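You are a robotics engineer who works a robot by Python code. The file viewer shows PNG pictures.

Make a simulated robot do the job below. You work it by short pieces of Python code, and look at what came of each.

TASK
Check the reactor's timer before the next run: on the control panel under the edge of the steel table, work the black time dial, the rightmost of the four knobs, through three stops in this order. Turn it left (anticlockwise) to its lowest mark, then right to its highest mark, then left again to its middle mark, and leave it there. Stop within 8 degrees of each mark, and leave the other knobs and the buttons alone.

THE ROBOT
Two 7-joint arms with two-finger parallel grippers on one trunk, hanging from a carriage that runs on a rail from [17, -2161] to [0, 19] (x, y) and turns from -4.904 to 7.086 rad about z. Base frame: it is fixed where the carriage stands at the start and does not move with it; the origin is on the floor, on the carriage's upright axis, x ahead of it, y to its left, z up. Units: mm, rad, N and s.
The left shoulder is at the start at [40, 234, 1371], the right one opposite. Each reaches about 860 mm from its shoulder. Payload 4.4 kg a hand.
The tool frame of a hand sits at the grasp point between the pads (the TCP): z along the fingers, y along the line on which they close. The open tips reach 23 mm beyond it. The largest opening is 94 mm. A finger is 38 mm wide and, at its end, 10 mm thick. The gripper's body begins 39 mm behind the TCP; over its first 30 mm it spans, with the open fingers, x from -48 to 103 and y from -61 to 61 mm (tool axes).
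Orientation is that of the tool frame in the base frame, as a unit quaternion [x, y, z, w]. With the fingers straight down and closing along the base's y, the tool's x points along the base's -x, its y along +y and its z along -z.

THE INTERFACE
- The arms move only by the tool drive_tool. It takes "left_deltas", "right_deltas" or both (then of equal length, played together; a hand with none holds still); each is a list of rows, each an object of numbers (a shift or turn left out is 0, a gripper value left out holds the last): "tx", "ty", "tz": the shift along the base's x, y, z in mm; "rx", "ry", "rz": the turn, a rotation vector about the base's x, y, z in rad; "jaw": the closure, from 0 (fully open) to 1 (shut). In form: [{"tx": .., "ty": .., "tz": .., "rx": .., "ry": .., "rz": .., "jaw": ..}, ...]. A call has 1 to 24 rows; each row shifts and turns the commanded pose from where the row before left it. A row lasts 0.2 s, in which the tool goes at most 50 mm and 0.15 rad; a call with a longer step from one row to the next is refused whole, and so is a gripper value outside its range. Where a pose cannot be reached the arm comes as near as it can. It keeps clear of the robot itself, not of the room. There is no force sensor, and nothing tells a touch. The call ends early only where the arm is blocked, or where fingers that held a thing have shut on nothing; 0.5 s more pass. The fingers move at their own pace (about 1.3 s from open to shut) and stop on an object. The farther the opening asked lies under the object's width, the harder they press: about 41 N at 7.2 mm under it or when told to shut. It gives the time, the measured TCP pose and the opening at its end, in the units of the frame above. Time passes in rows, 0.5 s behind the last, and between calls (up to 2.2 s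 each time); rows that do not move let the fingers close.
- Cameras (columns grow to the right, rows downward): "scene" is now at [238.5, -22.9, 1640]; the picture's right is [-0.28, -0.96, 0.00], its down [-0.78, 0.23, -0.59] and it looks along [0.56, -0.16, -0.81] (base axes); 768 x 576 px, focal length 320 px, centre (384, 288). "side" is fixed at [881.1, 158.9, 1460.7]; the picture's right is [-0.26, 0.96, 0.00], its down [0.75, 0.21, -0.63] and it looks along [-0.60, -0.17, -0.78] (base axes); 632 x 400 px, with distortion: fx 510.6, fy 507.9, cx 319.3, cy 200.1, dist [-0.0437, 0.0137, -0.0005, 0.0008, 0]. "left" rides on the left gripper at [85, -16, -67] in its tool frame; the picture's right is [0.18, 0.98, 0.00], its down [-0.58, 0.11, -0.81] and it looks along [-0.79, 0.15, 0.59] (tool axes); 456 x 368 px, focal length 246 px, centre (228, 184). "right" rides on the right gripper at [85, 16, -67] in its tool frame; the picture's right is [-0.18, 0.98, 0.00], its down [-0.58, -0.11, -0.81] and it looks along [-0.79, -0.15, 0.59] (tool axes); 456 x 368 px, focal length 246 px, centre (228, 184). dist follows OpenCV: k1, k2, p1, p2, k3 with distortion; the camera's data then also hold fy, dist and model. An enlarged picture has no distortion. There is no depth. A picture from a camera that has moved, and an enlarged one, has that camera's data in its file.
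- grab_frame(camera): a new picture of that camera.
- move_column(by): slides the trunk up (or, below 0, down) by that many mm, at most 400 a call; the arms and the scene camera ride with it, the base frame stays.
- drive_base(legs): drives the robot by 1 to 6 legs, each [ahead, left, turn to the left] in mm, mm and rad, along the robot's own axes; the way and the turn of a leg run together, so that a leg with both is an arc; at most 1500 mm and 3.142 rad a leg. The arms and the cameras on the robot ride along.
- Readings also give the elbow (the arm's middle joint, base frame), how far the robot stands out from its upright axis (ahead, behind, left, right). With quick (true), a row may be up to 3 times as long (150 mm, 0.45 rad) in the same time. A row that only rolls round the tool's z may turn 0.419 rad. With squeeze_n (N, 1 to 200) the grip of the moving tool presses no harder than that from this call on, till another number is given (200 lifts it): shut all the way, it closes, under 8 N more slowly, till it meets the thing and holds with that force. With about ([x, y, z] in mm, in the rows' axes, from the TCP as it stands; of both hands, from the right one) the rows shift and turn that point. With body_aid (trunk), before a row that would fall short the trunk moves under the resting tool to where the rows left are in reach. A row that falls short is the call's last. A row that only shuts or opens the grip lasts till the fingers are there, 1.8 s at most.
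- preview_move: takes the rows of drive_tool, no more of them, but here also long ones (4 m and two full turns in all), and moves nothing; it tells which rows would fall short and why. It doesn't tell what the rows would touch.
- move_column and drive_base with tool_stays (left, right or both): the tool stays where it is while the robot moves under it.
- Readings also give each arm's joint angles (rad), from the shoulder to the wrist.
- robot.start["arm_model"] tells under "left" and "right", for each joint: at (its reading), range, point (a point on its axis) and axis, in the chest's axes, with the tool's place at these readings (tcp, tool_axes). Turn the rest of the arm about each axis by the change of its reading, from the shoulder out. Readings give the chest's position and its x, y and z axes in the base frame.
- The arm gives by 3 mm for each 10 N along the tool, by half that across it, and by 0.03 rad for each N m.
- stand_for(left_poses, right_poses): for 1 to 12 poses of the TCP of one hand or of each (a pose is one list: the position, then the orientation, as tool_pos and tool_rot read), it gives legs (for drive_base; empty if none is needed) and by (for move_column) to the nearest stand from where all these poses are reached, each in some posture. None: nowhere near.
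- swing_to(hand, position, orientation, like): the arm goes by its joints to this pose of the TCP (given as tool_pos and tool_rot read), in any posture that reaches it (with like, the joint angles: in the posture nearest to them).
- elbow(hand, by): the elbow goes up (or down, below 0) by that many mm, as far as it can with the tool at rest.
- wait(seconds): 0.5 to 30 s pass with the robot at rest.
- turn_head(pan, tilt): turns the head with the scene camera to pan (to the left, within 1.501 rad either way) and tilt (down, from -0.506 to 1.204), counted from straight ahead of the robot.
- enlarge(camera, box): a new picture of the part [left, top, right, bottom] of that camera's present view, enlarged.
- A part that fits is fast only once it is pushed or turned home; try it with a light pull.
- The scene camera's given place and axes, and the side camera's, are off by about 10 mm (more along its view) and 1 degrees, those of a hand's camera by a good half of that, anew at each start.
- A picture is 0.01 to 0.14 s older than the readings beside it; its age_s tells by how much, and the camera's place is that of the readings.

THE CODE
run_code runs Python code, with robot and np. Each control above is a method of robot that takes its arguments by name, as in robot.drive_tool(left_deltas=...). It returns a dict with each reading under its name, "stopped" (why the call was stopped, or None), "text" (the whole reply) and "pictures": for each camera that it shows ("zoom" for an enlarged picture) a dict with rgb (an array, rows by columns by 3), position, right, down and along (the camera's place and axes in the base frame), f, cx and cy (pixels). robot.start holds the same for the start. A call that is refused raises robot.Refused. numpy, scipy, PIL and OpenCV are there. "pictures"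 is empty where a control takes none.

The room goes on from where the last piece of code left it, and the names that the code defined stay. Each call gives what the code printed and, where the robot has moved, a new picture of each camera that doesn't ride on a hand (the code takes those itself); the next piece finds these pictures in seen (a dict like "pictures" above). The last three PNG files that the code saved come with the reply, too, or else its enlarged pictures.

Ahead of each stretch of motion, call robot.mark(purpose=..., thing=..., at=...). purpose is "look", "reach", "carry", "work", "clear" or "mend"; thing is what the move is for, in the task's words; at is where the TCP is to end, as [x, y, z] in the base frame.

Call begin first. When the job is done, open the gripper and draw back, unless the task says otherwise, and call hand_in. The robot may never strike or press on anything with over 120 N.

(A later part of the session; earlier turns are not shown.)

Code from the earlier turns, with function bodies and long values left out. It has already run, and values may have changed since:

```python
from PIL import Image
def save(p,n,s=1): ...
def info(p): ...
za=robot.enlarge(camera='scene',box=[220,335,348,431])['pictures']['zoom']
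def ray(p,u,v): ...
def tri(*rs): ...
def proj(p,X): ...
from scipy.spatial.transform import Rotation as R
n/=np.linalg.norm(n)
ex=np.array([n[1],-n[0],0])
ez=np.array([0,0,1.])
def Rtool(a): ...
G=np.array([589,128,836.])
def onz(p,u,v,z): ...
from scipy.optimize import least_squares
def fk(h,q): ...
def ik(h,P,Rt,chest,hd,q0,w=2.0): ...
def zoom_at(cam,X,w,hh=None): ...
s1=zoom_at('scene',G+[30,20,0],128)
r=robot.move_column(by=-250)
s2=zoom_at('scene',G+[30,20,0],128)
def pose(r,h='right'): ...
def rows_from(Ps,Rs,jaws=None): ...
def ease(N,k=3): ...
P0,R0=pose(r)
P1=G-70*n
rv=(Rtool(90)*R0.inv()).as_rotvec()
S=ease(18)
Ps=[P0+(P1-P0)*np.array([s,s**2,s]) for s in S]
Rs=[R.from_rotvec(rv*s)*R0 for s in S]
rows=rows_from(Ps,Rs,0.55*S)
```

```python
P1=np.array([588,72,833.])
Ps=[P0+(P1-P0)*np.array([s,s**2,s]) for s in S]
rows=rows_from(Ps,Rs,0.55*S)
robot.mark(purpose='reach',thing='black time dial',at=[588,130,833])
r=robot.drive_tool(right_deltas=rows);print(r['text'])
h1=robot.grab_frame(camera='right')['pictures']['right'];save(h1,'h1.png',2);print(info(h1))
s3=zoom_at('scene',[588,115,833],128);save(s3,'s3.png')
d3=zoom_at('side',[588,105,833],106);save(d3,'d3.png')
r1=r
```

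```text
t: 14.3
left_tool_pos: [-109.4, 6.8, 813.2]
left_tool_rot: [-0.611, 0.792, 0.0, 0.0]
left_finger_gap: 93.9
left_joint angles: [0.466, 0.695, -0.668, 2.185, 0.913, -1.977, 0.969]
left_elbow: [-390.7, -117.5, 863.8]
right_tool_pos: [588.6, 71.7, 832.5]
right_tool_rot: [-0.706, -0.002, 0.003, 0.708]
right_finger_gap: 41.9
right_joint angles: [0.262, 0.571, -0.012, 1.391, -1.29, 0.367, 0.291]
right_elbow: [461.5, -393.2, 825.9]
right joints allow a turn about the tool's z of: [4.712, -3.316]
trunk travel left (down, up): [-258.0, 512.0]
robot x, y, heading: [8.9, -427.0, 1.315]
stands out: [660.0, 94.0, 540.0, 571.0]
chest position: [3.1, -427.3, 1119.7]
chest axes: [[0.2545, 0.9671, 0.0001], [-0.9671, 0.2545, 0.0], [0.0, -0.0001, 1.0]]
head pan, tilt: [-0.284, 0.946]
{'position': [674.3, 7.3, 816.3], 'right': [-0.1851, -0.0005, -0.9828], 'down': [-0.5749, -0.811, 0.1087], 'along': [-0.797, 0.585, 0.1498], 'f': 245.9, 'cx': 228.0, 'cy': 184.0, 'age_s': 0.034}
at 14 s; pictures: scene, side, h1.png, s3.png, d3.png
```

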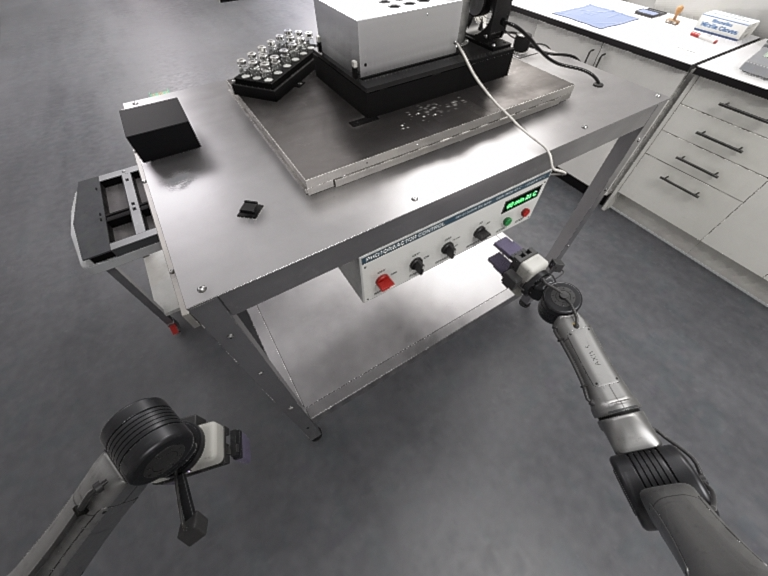

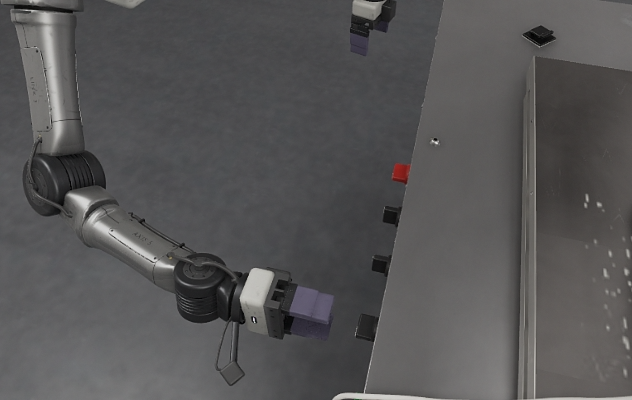

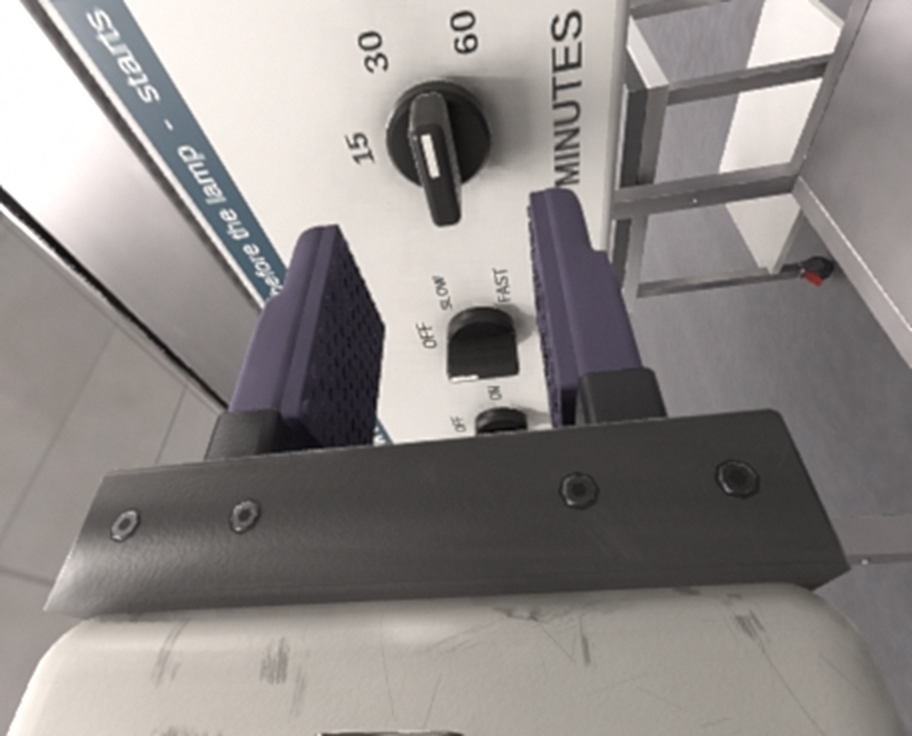

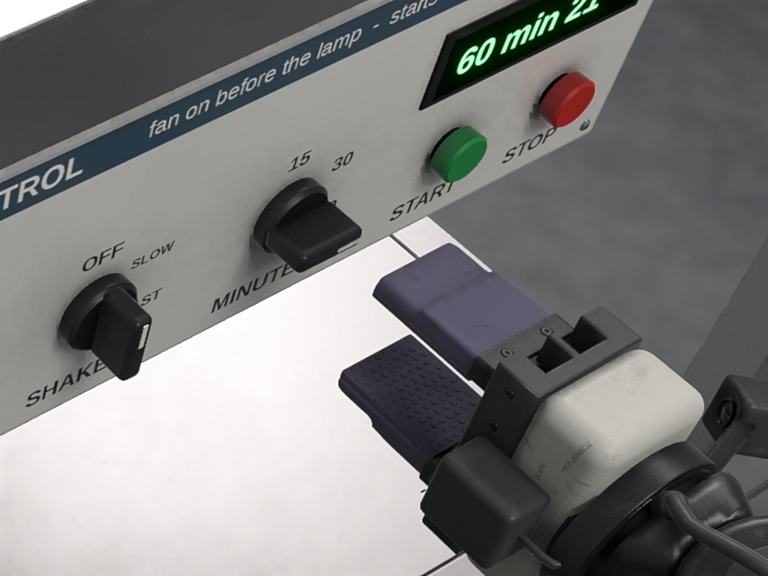

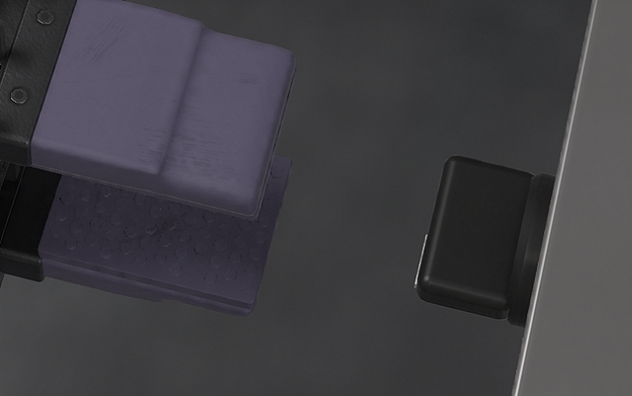

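```python
import cv2
hz=robot.enlarge(camera='right',box=[110,0,340,186])['pictures']['zoom'];save(hz,'hz.png',2);print(info(hz),hz['rgb'].shape)
hk=robot.enlarge(camera='right',box=[150,0,300,121])['pictures']['zoom'];save(hk,'hk.png',2);print(info(hk))
def rectify(p,C,half=60,sc=8):
    a=(np.arange(2*half*sc)-half*sc)/sc
    X=np.array(C)+a[None,:,None]*ex-a[:,None,None]*ez
    d=X-np.array(p['position']);z=d@np.array(p['along'])
    u=p['cx']+p['f']*(d@np.array(p['right']))/z-.5;v=p['cy']+p['f']*(d@np.array(p['down']))/z-.5
    return cv2.remap(np.asarray(p['rgb']).astype('uint8'),u.astype('float32'),v.astype('float32'),cv2.INTER_CUBIC)
Image.fromarray(rectify(hk,[588,165,833])).save('rect.png')
```

```text
{'position': [674.3, 7.3, 816.3], 'right': [-0.1851, -0.0005, -0.9828], 'down': [-0.5749, -0.811, 0.1087], 'along': [-0.797, 0.585, 0.1498], 'f': 486.5, 'cx': 233.9, 'cy': 364.0, 'age_s': 0.034} (368, 456, 3)
{'position': [674.3, 7.3, 816.3], 'right': [-0.1851, -0.0005, -0.9828], 'down': [-0.5749, -0.811, 0.1087], 'along': [-0.797, 0.585, 0.1498], 'f': 747.4, 'cx': 237.1, 'cy': 559.4, 'age_s': 0.034}
at 14 s; pictures: hz.png, hk.png, rect.png
```

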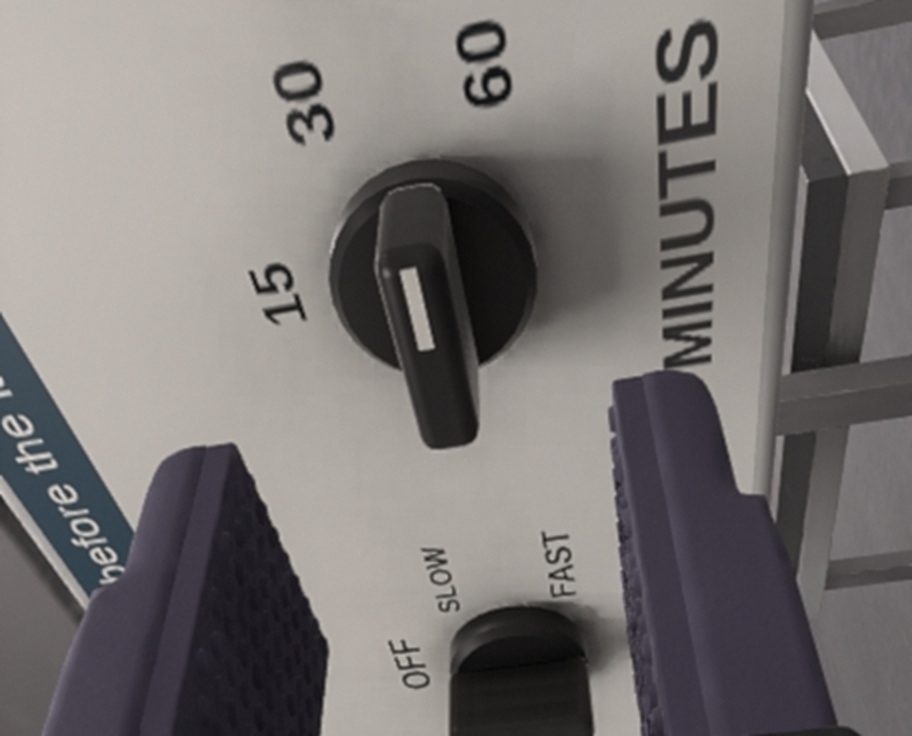

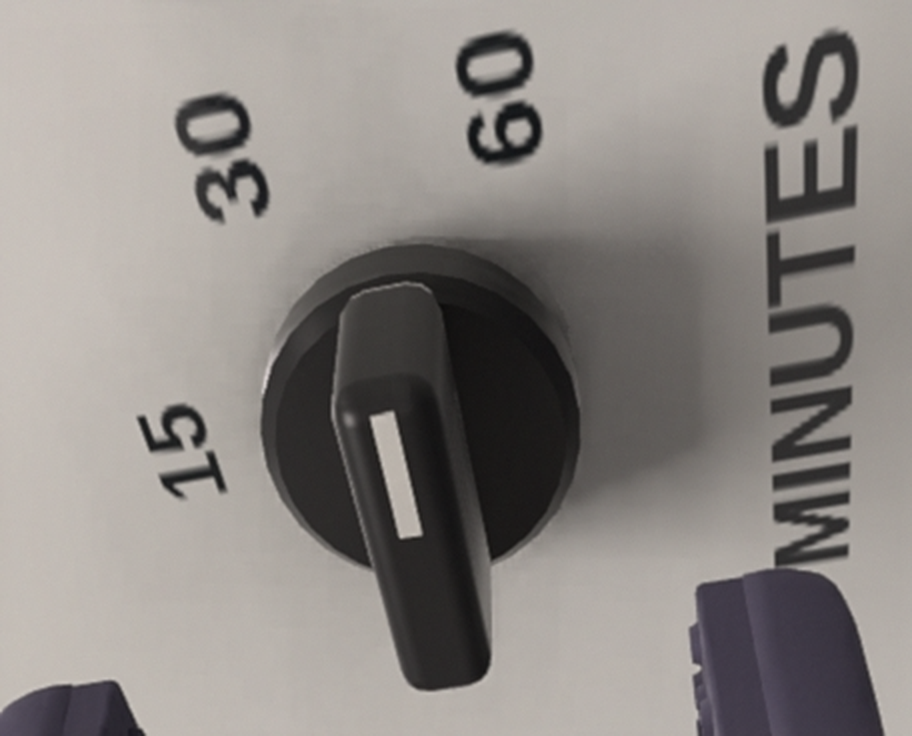

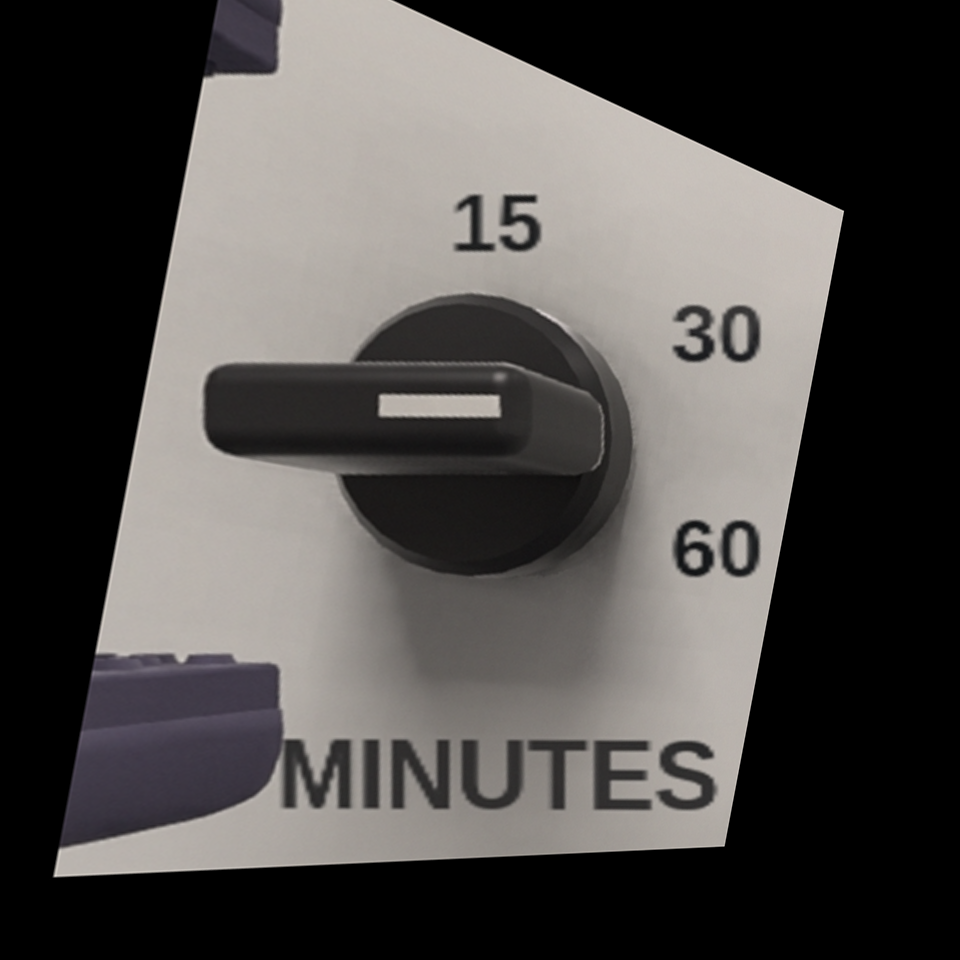

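```python
Pt,Rt=pose(r1)
def adj(p,e):
    q=dict(p);Re=R.from_rotvec(e[3:]);q['position']=np.array(p['position'])+e[:3]
    for k in('right','down','along'): q[k]=Re.apply(p[k])
    return q
def model(x):
    C=x[18:21];w,tz,s0,s1_,H,r15,lx,lz,g=x[21:30]
    F=lambda sx,sy:Pt+Rt.apply([sx*w,sy*g,tz])
    return dict(Up=F(1,-1),Um=F(-1,-1),Lp=F(1,1),Lm=F(-1,1),S0=C+s0*ex,S1=C+s1_*ex,
        m15=C+H*n+r15*ez,m30=C+H*n+lx*ex+lz*ez,m60=C+H*n+lx*ex-lz*ez)
def rp(u,v): return proj(hk,np.array([588,165,833])+(u-480)/8*ex-(v-480)/8*ez)
obs=[(0,hz,'Up',(233/2,444/2)),(0,hz,'Um',(327/2,648/2)),(0,hz,'Lp',(612/2,381/2)),
(0,hk,'S1',(383/2,413/2)),(0,hk,'S0',(411/2,537/2)),(0,hk,'m15',rp(497,223)),(0,hk,'m30',rp(717,334)),(0,hk,'m60',rp(717,548)),
(1,d3,'Up',(257,220)),(1,d3,'Um',(296,66)),(1,d3,'Lp',(254,305)),(1,d3,'Lm',(291,158)),(1,d3,'S0',(426,235)),(1,d3,'S1',(415,287)),
(2,s3,'Um',(373,295)),(2,s3,'Lm',(343,370)),(2,s3,'Lp',(411,335)),(2,s3,'S0',(339,251)),(2,s3,'S1',(358,241)),(2,s3,'m15',(300,161)),(2,s3,'m30',(343,161))]
def res(x):
    M=model(x);o=[]
    for c,p,k,uv in obs: o+=list((proj(adj(p,x[6*c:6*c+6]),M[k])-uv)/1.2)
    for c,(a,b) in enumerate([(3.5,.006),(7,.011),(7,.011)]): o+=list(x[6*c:6*c+3]/a)+list(x[6*c+3:6*c+6]/b)
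    o+=[(x[22]-23)/.5,(x[29]-21.3)/.5]
    return np.array(o)
x0=np.r_[np.zeros(18),589,136,836,16,23,1,13,28,27,27,13,21]
sol=least_squares(res,x0);x=sol.x;cov=np.linalg.inv(sol.jac.T@sol.jac)
print(x[:18].reshape(3,6).round(3));print(x[18:].round(2),np.sqrt(np.diag(cov))[18:].round(2));print(sol.fun.round(1))
save(d3,'d3.png',2);save(s3,'s3.png',2)
```

```text
[[-2.620e-01 -5.955e+00 -1.588e+00 -6.000e-03 -1.000e-03  4.000e-03]
 [ 6.120e-01 -3.869e+00 -8.454e+00  2.000e-03  4.000e-03 -9.000e-03]
 [ 1.348e+00 -2.715e+00 -7.340e-01  2.000e-03 -2.000e-03 -1.700e-02]]
[589.18 130.6  835.26  18.76  23.16   3.07  15.4   28.87  27.42  27.62
  13.43  22.07] [0.48 0.59 0.26 0.18 0.49 0.42 0.42 0.51 0.36 0.37 0.19 0.22]
[-0.4 -0.4  0.3  0.4 -0.3 -0.2 -0.6  0.7  0.2 -0.1  0.   0.1  0.3 -0.1
  0.6 -0.3 -1.  -0.4 -0.   1.7 -0.5 -0.6  0.5 -0.4  0.7  0.4  0.3 -0.6
 -0.3 -0.2 -1.   1.1 -0.6 -0.7 -0.5  0.2  2.5 -1.2  0.2  0.1 -0.4  0.7
 -0.1 -1.7 -0.5 -1.  -0.1  0.6  0.1 -0.6 -1.2  0.2  0.4 -0.8  0.2 -0.4
 -0.1  0.1 -0.1 -1.5  0.3  1.5]
at 14 s; pictures: d3.png, s3.png
```

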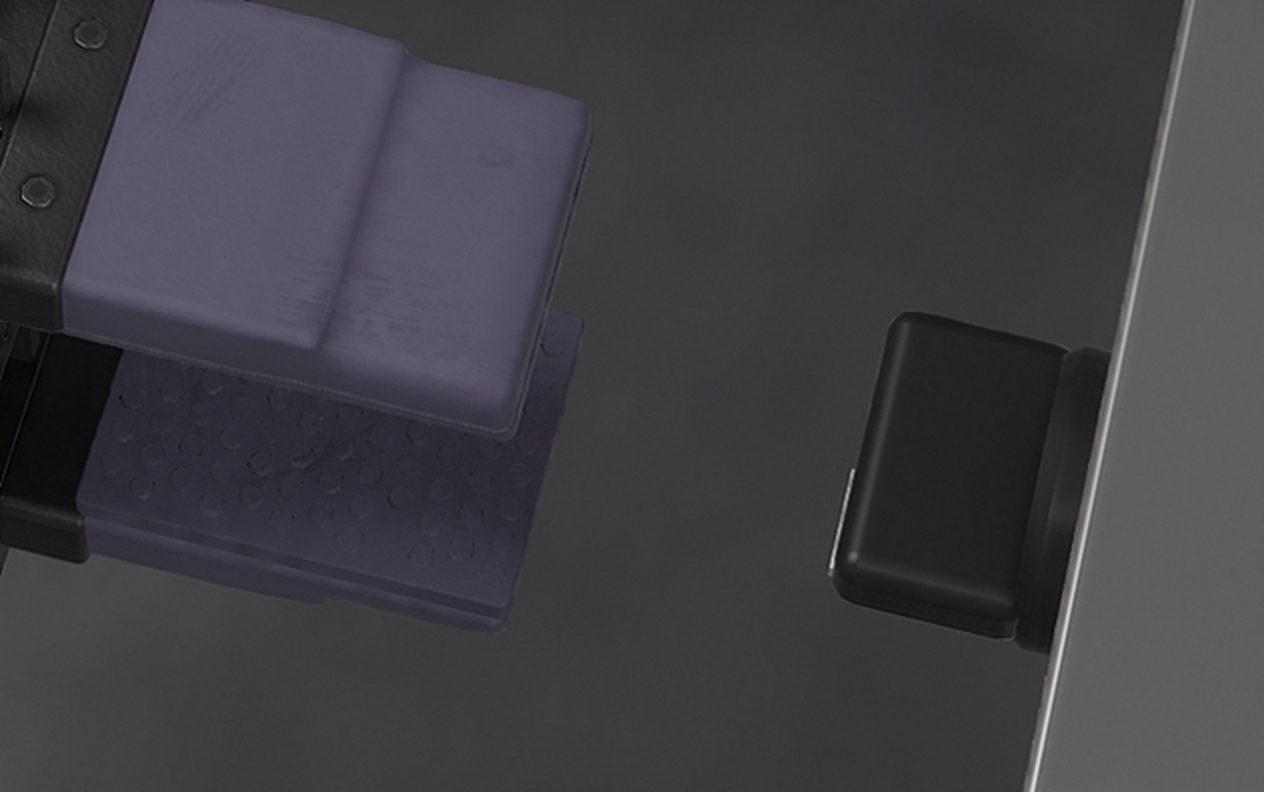

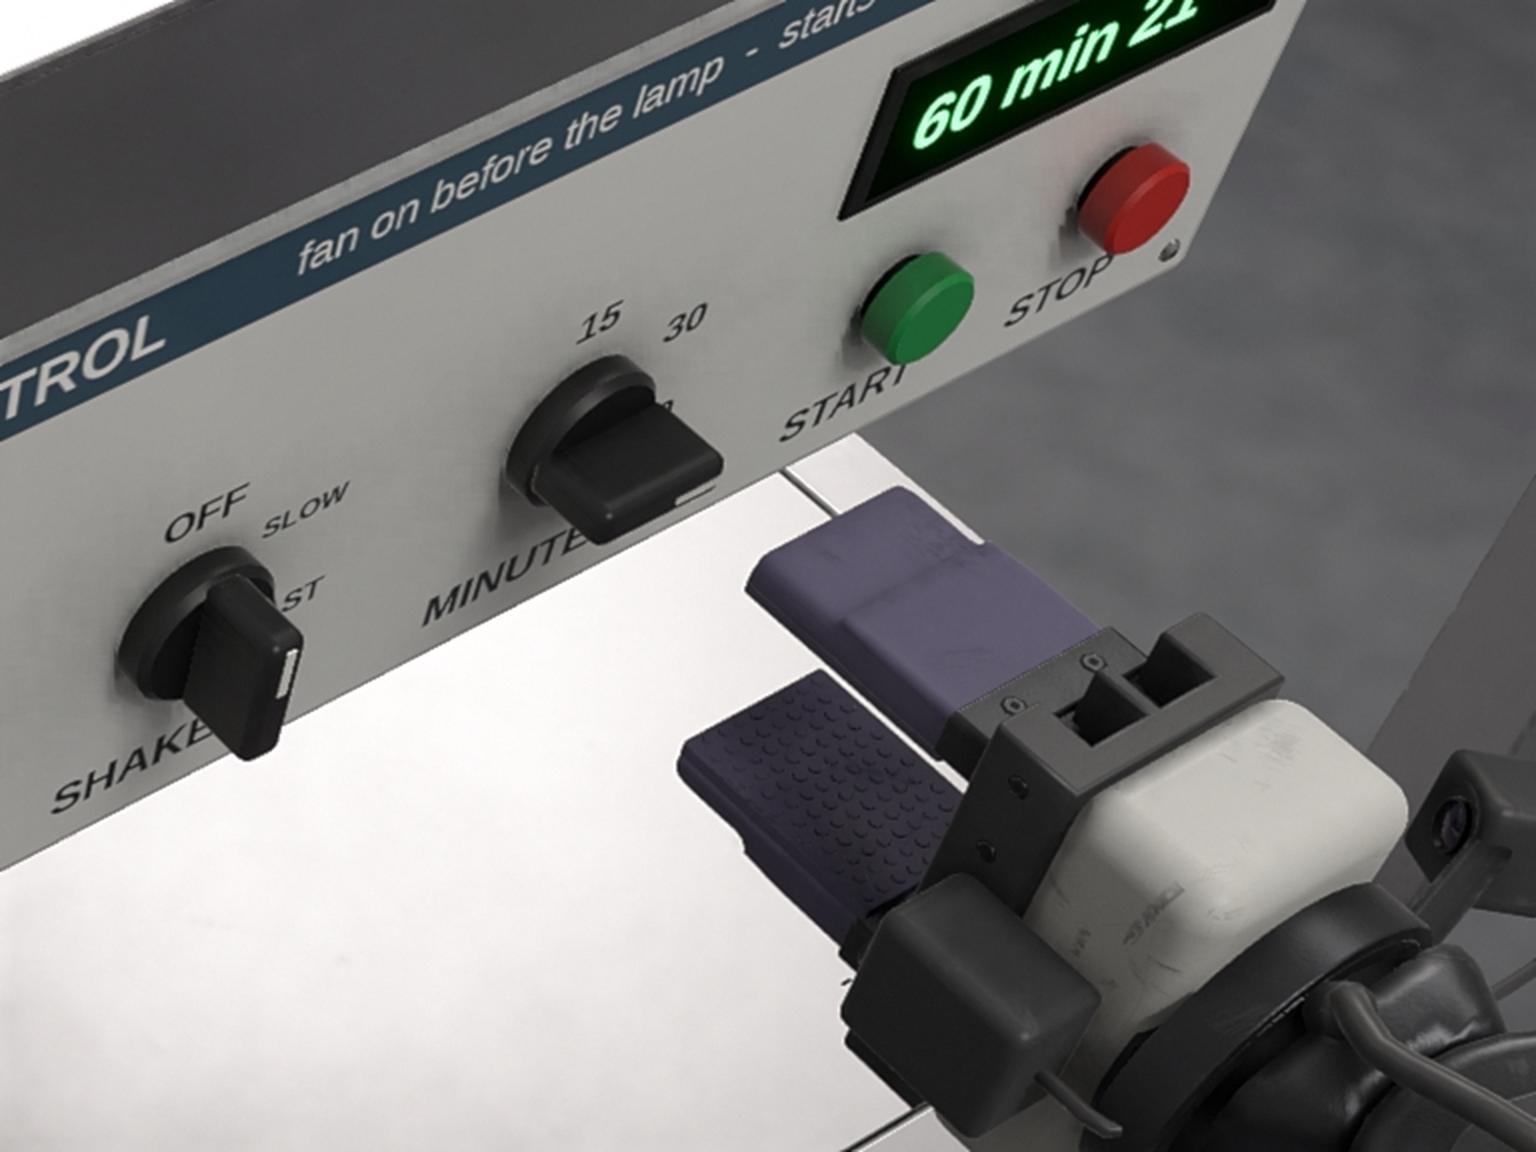

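```python
C=x[18:21].copy();E=x[:18].reshape(3,6).copy()
Gp=C-5.2*n
S=ease(5,2);Ps=[Pt+(Gp-Pt)*s for s in S]
robot.mark(purpose='reach',thing='black time dial',at=[float(v) for v in Gp.round(1)])
r=robot.drive_tool(right_deltas=rows_from(Ps,[Rt]*len(S),0.55+0.15*S));print(r['text'])
def pics():
    a=robot.enlarge(camera='right',box=[70,0,390,258])['pictures']['zoom'];save(a,'a.png',2)
    b=zoom_at('scene',[610,140,840],128);save(b,'b.png')
    c=zoom_at('side',[588,130,835],106);save(c,'c.png')
    return a,b,c
p2=pics();r2=r
```

```text
t: 16.1
left_tool_pos: [-109.4, 6.7, 813.3]
left_tool_rot: [-0.611, 0.792, 0.0, 0.0]
left_finger_gap: 93.9
left_joint angles: [0.466, 0.695, -0.668, 2.185, 0.913, -1.977, 0.969]
left_elbow: [-390.7, -117.5, 863.8]
right_tool_pos: [588.6, 125.6, 834.6]
right_tool_rot: [-0.706, -0.005, 0.002, 0.708]
right_finger_gap: 27.2
right_joint angles: [0.428, 0.503, -0.056, 1.211, -1.286, 0.4, 0.209]
right_elbow: [453.3, -333.6, 835.8]
right joints allow a turn about the tool's z of: [4.538, -3.142]
trunk travel left (down, up): [-258.0, 512.0]
robot x, y, heading: [8.9, -427.0, 1.315]
stands out: [711.0, 94.0, 540.0, 558.0]
chest position: [3.1, -427.4, 1119.7]
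chest axes: [[0.2545, 0.9671, 0.0], [-0.9671, 0.2545, 0.0], [0.0, 0.0, 1.0]]
head pan, tilt: [-0.284, 0.946]
at 16 s; pictures: scene, side, a.png, b.png, c.png
```

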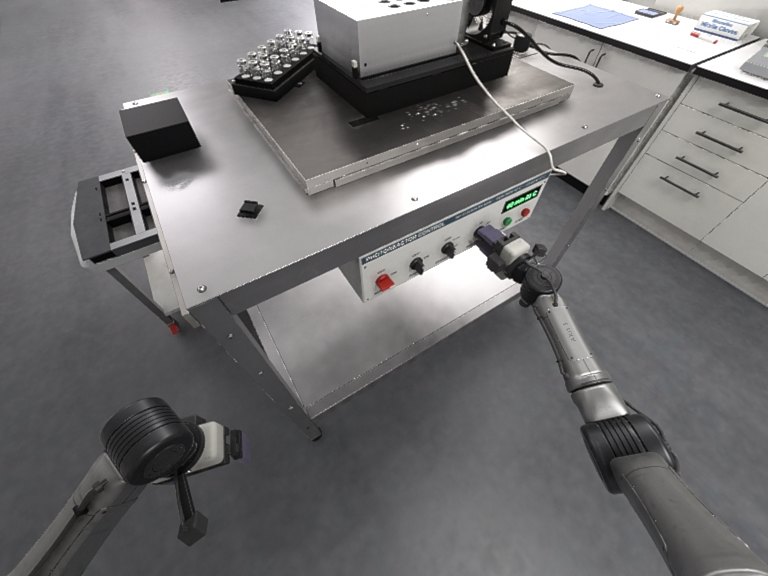

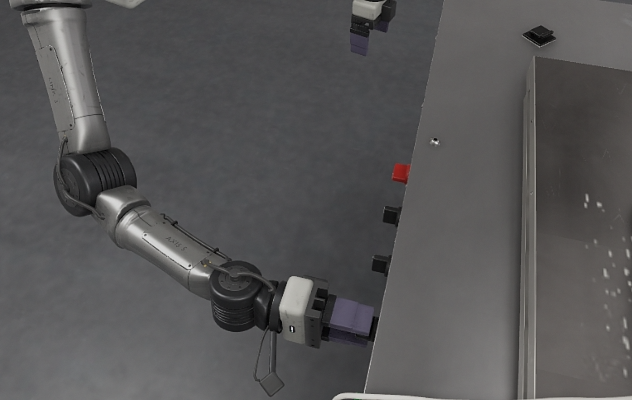

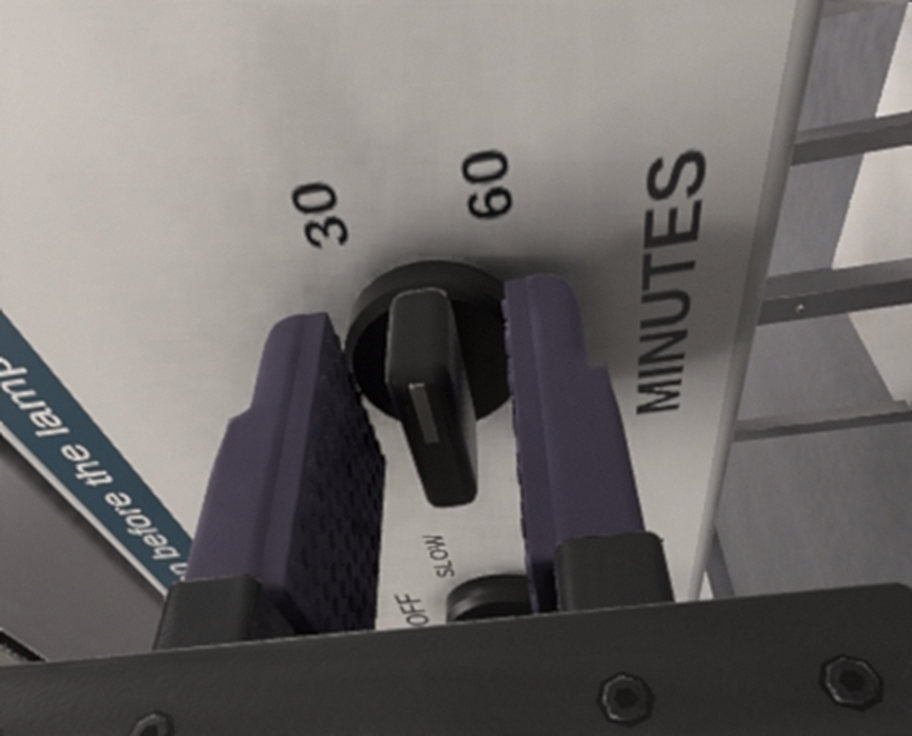

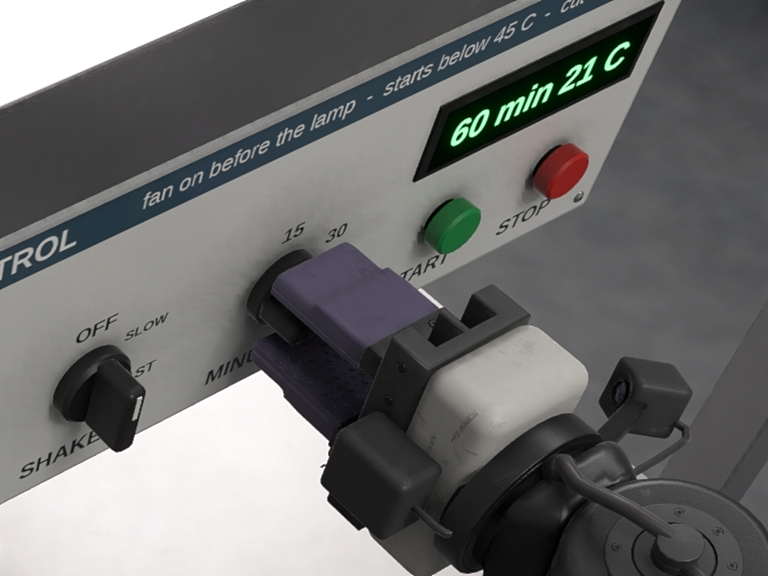

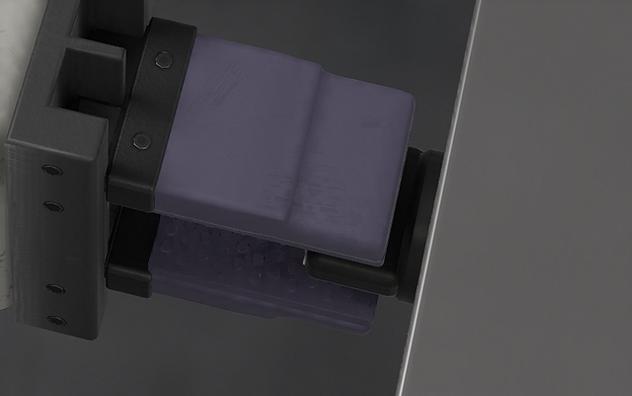

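```python
def clock(r):
    xx=pose(r)[1].apply([1,0,0]);return float(np.degrees(np.arctan2(xx@ex,xx@ez)))
def turn_rows(deg,N):
    S=ease(N,3);return [dict(zip(('rx','ry','rz'),map(float,n*np.radians(deg)*d))) for d in np.diff(S)]
rows=[{'jaw':1.0}]+turn_rows(1.5-clock(r),12)
rows[1].update(tx=0.4,tz=0.4)
pv=robot.preview_move(right_deltas=rows)['text'];print(clock(r),pv)
if 'every row is in reach' in pv:
    robot.mark(purpose='work',thing='black time dial',at=[float(v) for v in Gp.round(1)])
    r=robot.drive_tool(right_deltas=rows,squeeze_n=30);print(r['text'],clock(r))
    p3=pics();r3=r
    Image.fromarray(rectify(p3[0],[590,165,838])).save('rect.png')
```

```text
89.75608178880888 every row is in reach
t: 19.7
left_tool_pos: [-111.9, 6.2, 812.9]
left_tool_rot: [-0.611, 0.792, 0.001, -0.001]
left_finger_gap: 93.9
left_joint angles: [0.466, 0.695, -0.668, 2.185, 0.913, -1.977, 0.969]
left_elbow: [-390.7, -117.5, 863.8]
right_tool_pos: [589.0, 125.5, 834.2]
right_tool_rot: [-0.505, -0.496, -0.49, 0.508]
right_finger_gap: 9.7
right_joint angles: [0.429, 0.433, 0.056, 1.211, -1.44, 0.478, -1.279]
right_elbow: [436.3, -325.7, 829.6]
right joints allow a turn about the tool's z of: [6.109, -1.745]
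trunk travel left (down, up): [-258.0, 512.0]
robot x, y, heading: [8.9, -427.0, 1.315]
stands out: [710.0, 94.0, 541.0, 524.0]
chest position: [2.7, -427.8, 1119.7]
chest axes: [[0.2545, 0.9671, -0.0004], [-0.9671, 0.2545, 0.0002], [0.0003, 0.0003, 1.0]]
head pan, tilt: [-0.284, 0.946] 1.5482119937510528
at 20 s; pictures: scene, side, b.png, c.png, rect.png
```

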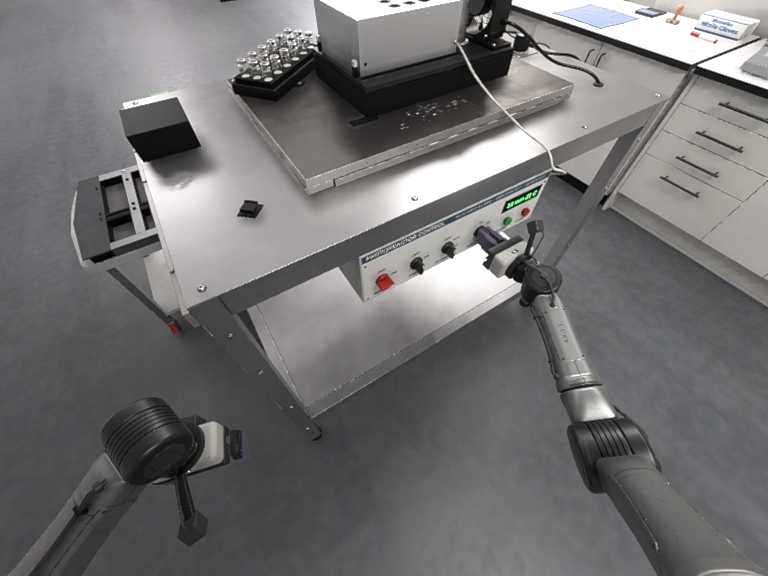

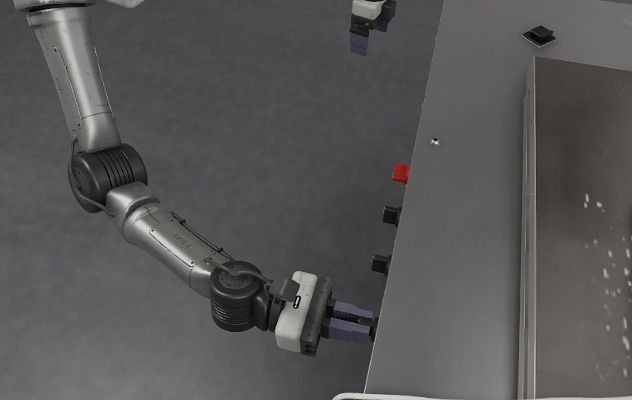

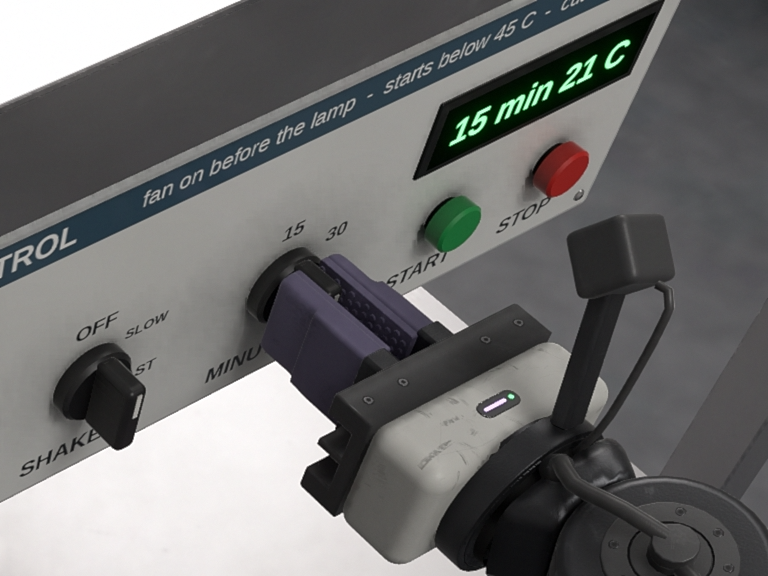

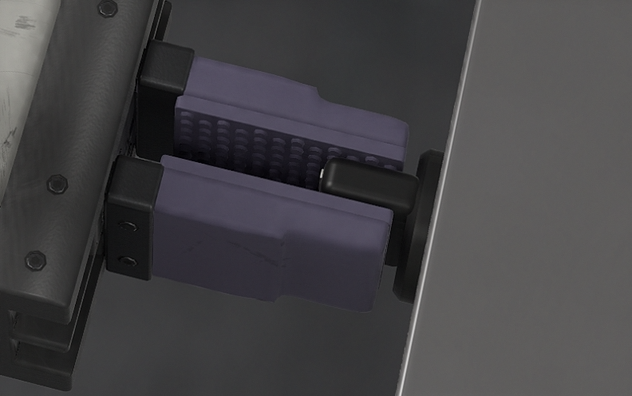

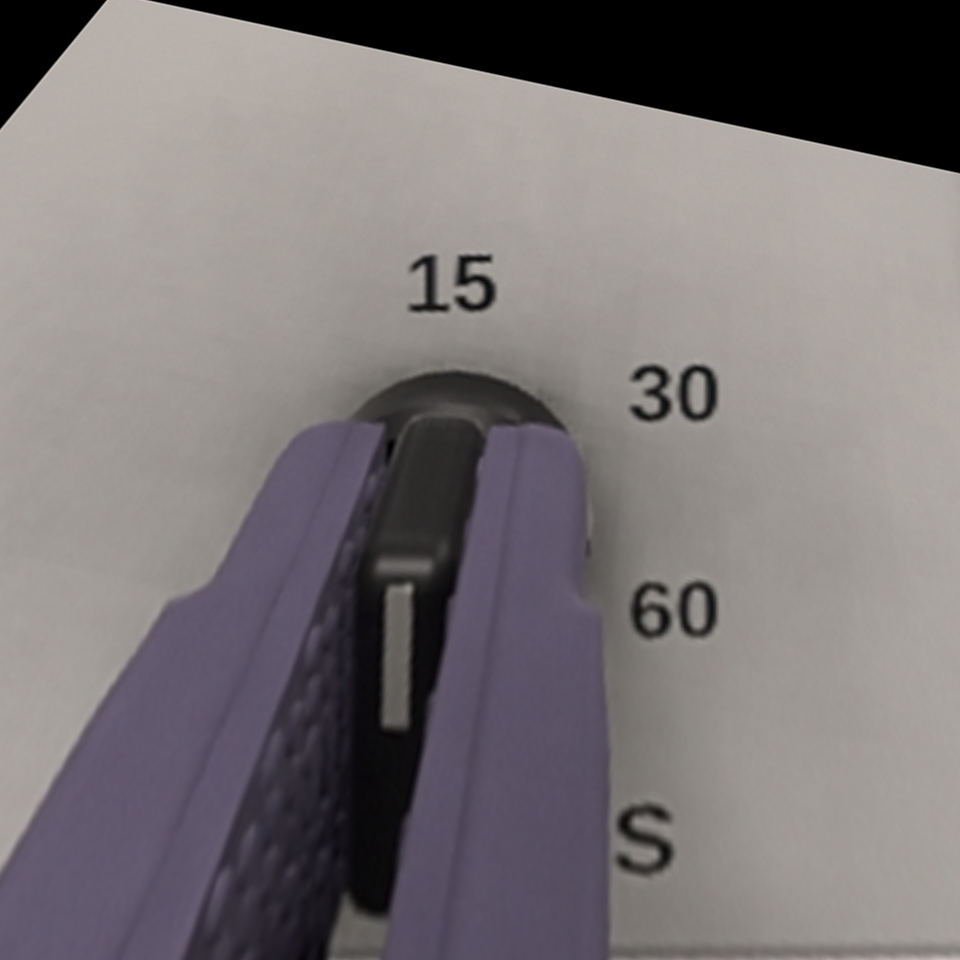

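```python
rows=[{'tx':0.0}]*3+turn_rows(118-clock(r),14)
pv=robot.preview_move(right_deltas=rows)['text'];print(pv)
if 'every row is in reach' in pv:
    robot.mark(purpose='work',thing='black time dial',at=[float(v) for v in Gp.round(1)])
    r=robot.drive_tool(right_deltas=rows);print(r['text'],clock(r))
    p4=pics();r4=r
    Image.fromarray(rectify(p4[0],[590,165,838])).save('rect.png')
```

```text
every row is in reach
t: 23.6
left_tool_pos: [-112.0, 6.2, 812.8]
left_tool_rot: [-0.611, 0.792, 0.001, -0.001]
left_finger_gap: 93.9
left_joint angles: [0.466, 0.695, -0.667, 2.185, 0.913, -1.977, 0.969]
left_elbow: [-390.7, -117.5, 863.8]
right_tool_pos: [588.7, 125.5, 834.9]
right_tool_rot: [0.686, -0.168, -0.175, -0.685]
right_finger_gap: 9.7
right_joint angles: [0.435, 0.543, -0.12, 1.211, -1.199, 0.358, 0.674]
right_elbow: [463.4, -338.3, 839.0]
right joints allow a turn about the tool's z of: [4.014, -3.665]
trunk travel left (down, up): [-258.0, 512.0]
robot x, y, heading: [8.9, -427.0, 1.315]
stands out: [712.0, 94.0, 541.0, 539.0]
chest position: [2.7, -427.8, 1119.4]
chest axes: [[0.2546, 0.9671, -0.0004], [-0.9671, 0.2546, 0.0002], [0.0003, 0.0004, 1.0]]
head pan, tilt: [-0.284, 0.946] 118.0919292149141
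at 24 s; pictures: scene, side, b.png, c.png, rect.png
```

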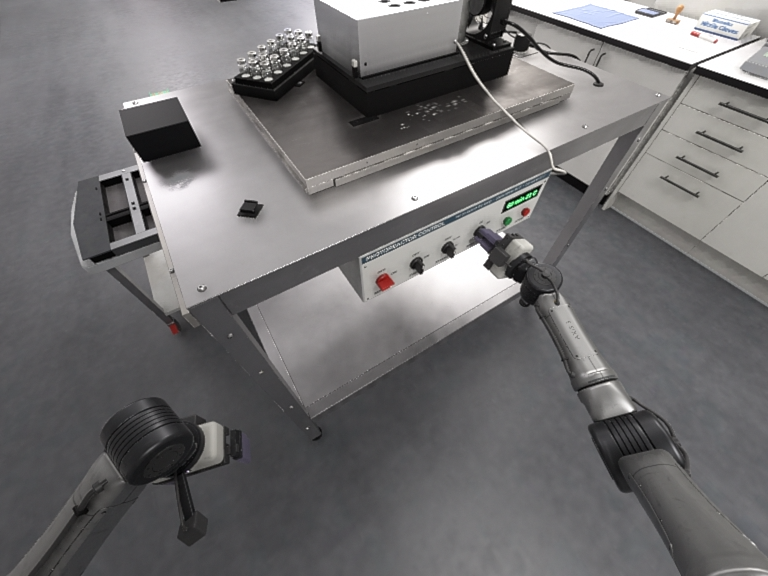

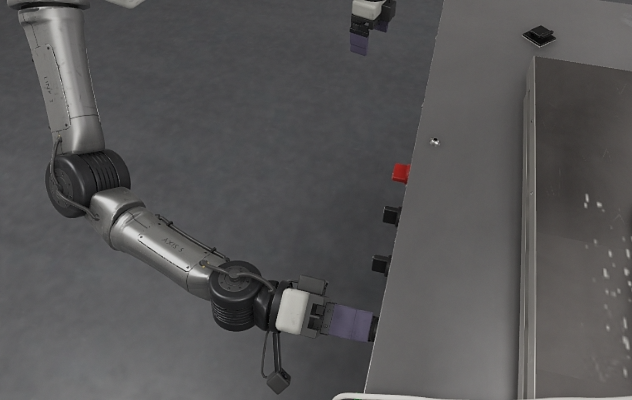

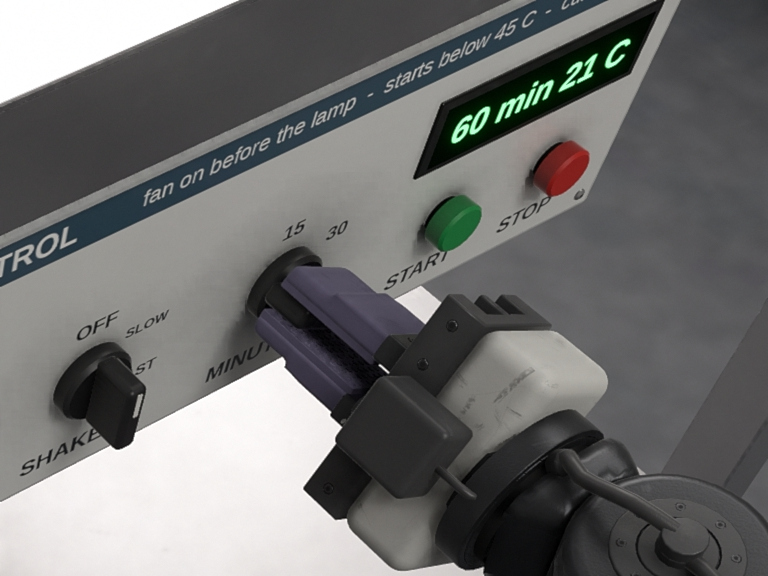

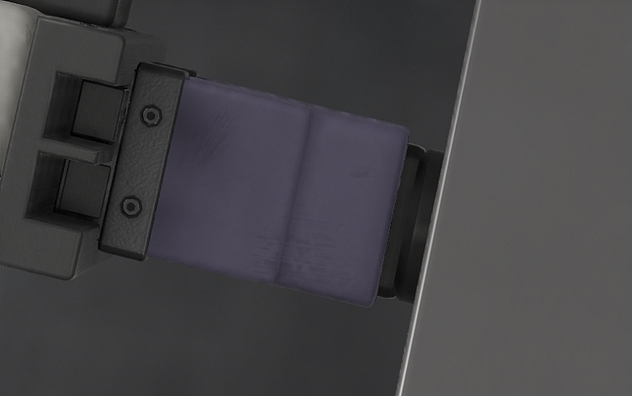

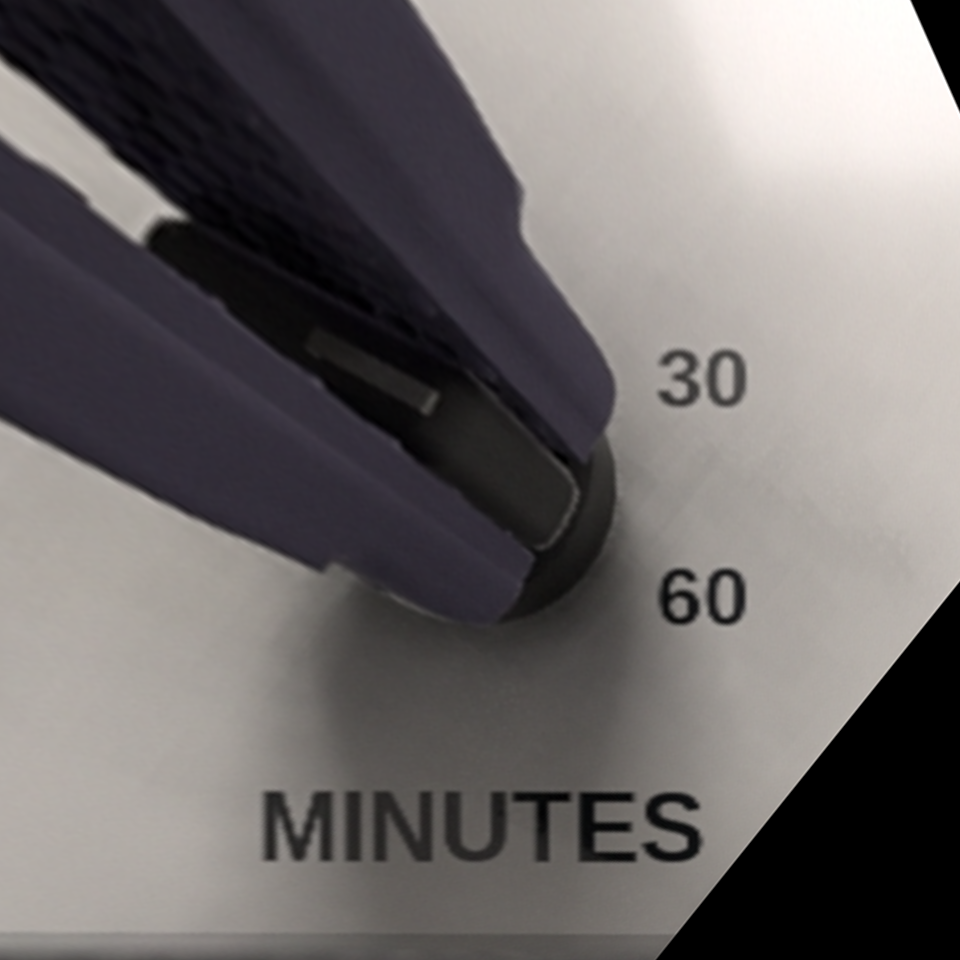

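```python
rows=[{'tx':0.0}]*3+turn_rows(61.3-clock(r),8)
robot.mark(purpose='work',thing='black time dial',at=[float(v) for v in Gp.round(1)])
r=robot.drive_tool(right_deltas=rows);print(r['text'],clock(r))
p5=pics();r5=r
Image.fromarray(rectify(p5[0],[590,165,838])).save('rect.png')
```

```text
t: 26.0
left_tool_pos: [-111.9, 6.9, 812.7]
left_tool_rot: [-0.611, 0.792, 0.001, -0.001]
left_finger_gap: 93.9
left_joint angles: [0.466, 0.695, -0.667, 2.185, 0.913, -1.977, 0.969]
left_elbow: [-390.7, -117.5, 863.8]
right_tool_pos: [588.7, 125.5, 834.5]
right_tool_rot: [0.685, 0.179, 0.171, -0.685]
right_finger_gap: 9.7
right_joint angles: [0.429, 0.48, -0.016, 1.211, -1.356, 0.429, -0.251]
right_elbow: [449.0, -329.6, 829.8]
right joints allow a turn about the tool's z of: [5.061, -2.793]
trunk travel left (down, up): [-258.0, 512.0]
robot x, y, heading: [8.9, -427.0, 1.315]
stands out: [712.0, 94.0, 541.0, 555.0]
chest position: [2.0, -428.3, 1120.2]
chest axes: [[0.2545, 0.9671, -0.0004], [-0.9671, 0.2545, 0.0005], [0.0006, 0.0002, 1.0]]
head pan, tilt: [-0.284, 0.946] 61.33859009625722
at 26 s; pictures: scene, side, b.png, c.png, rect.png
```

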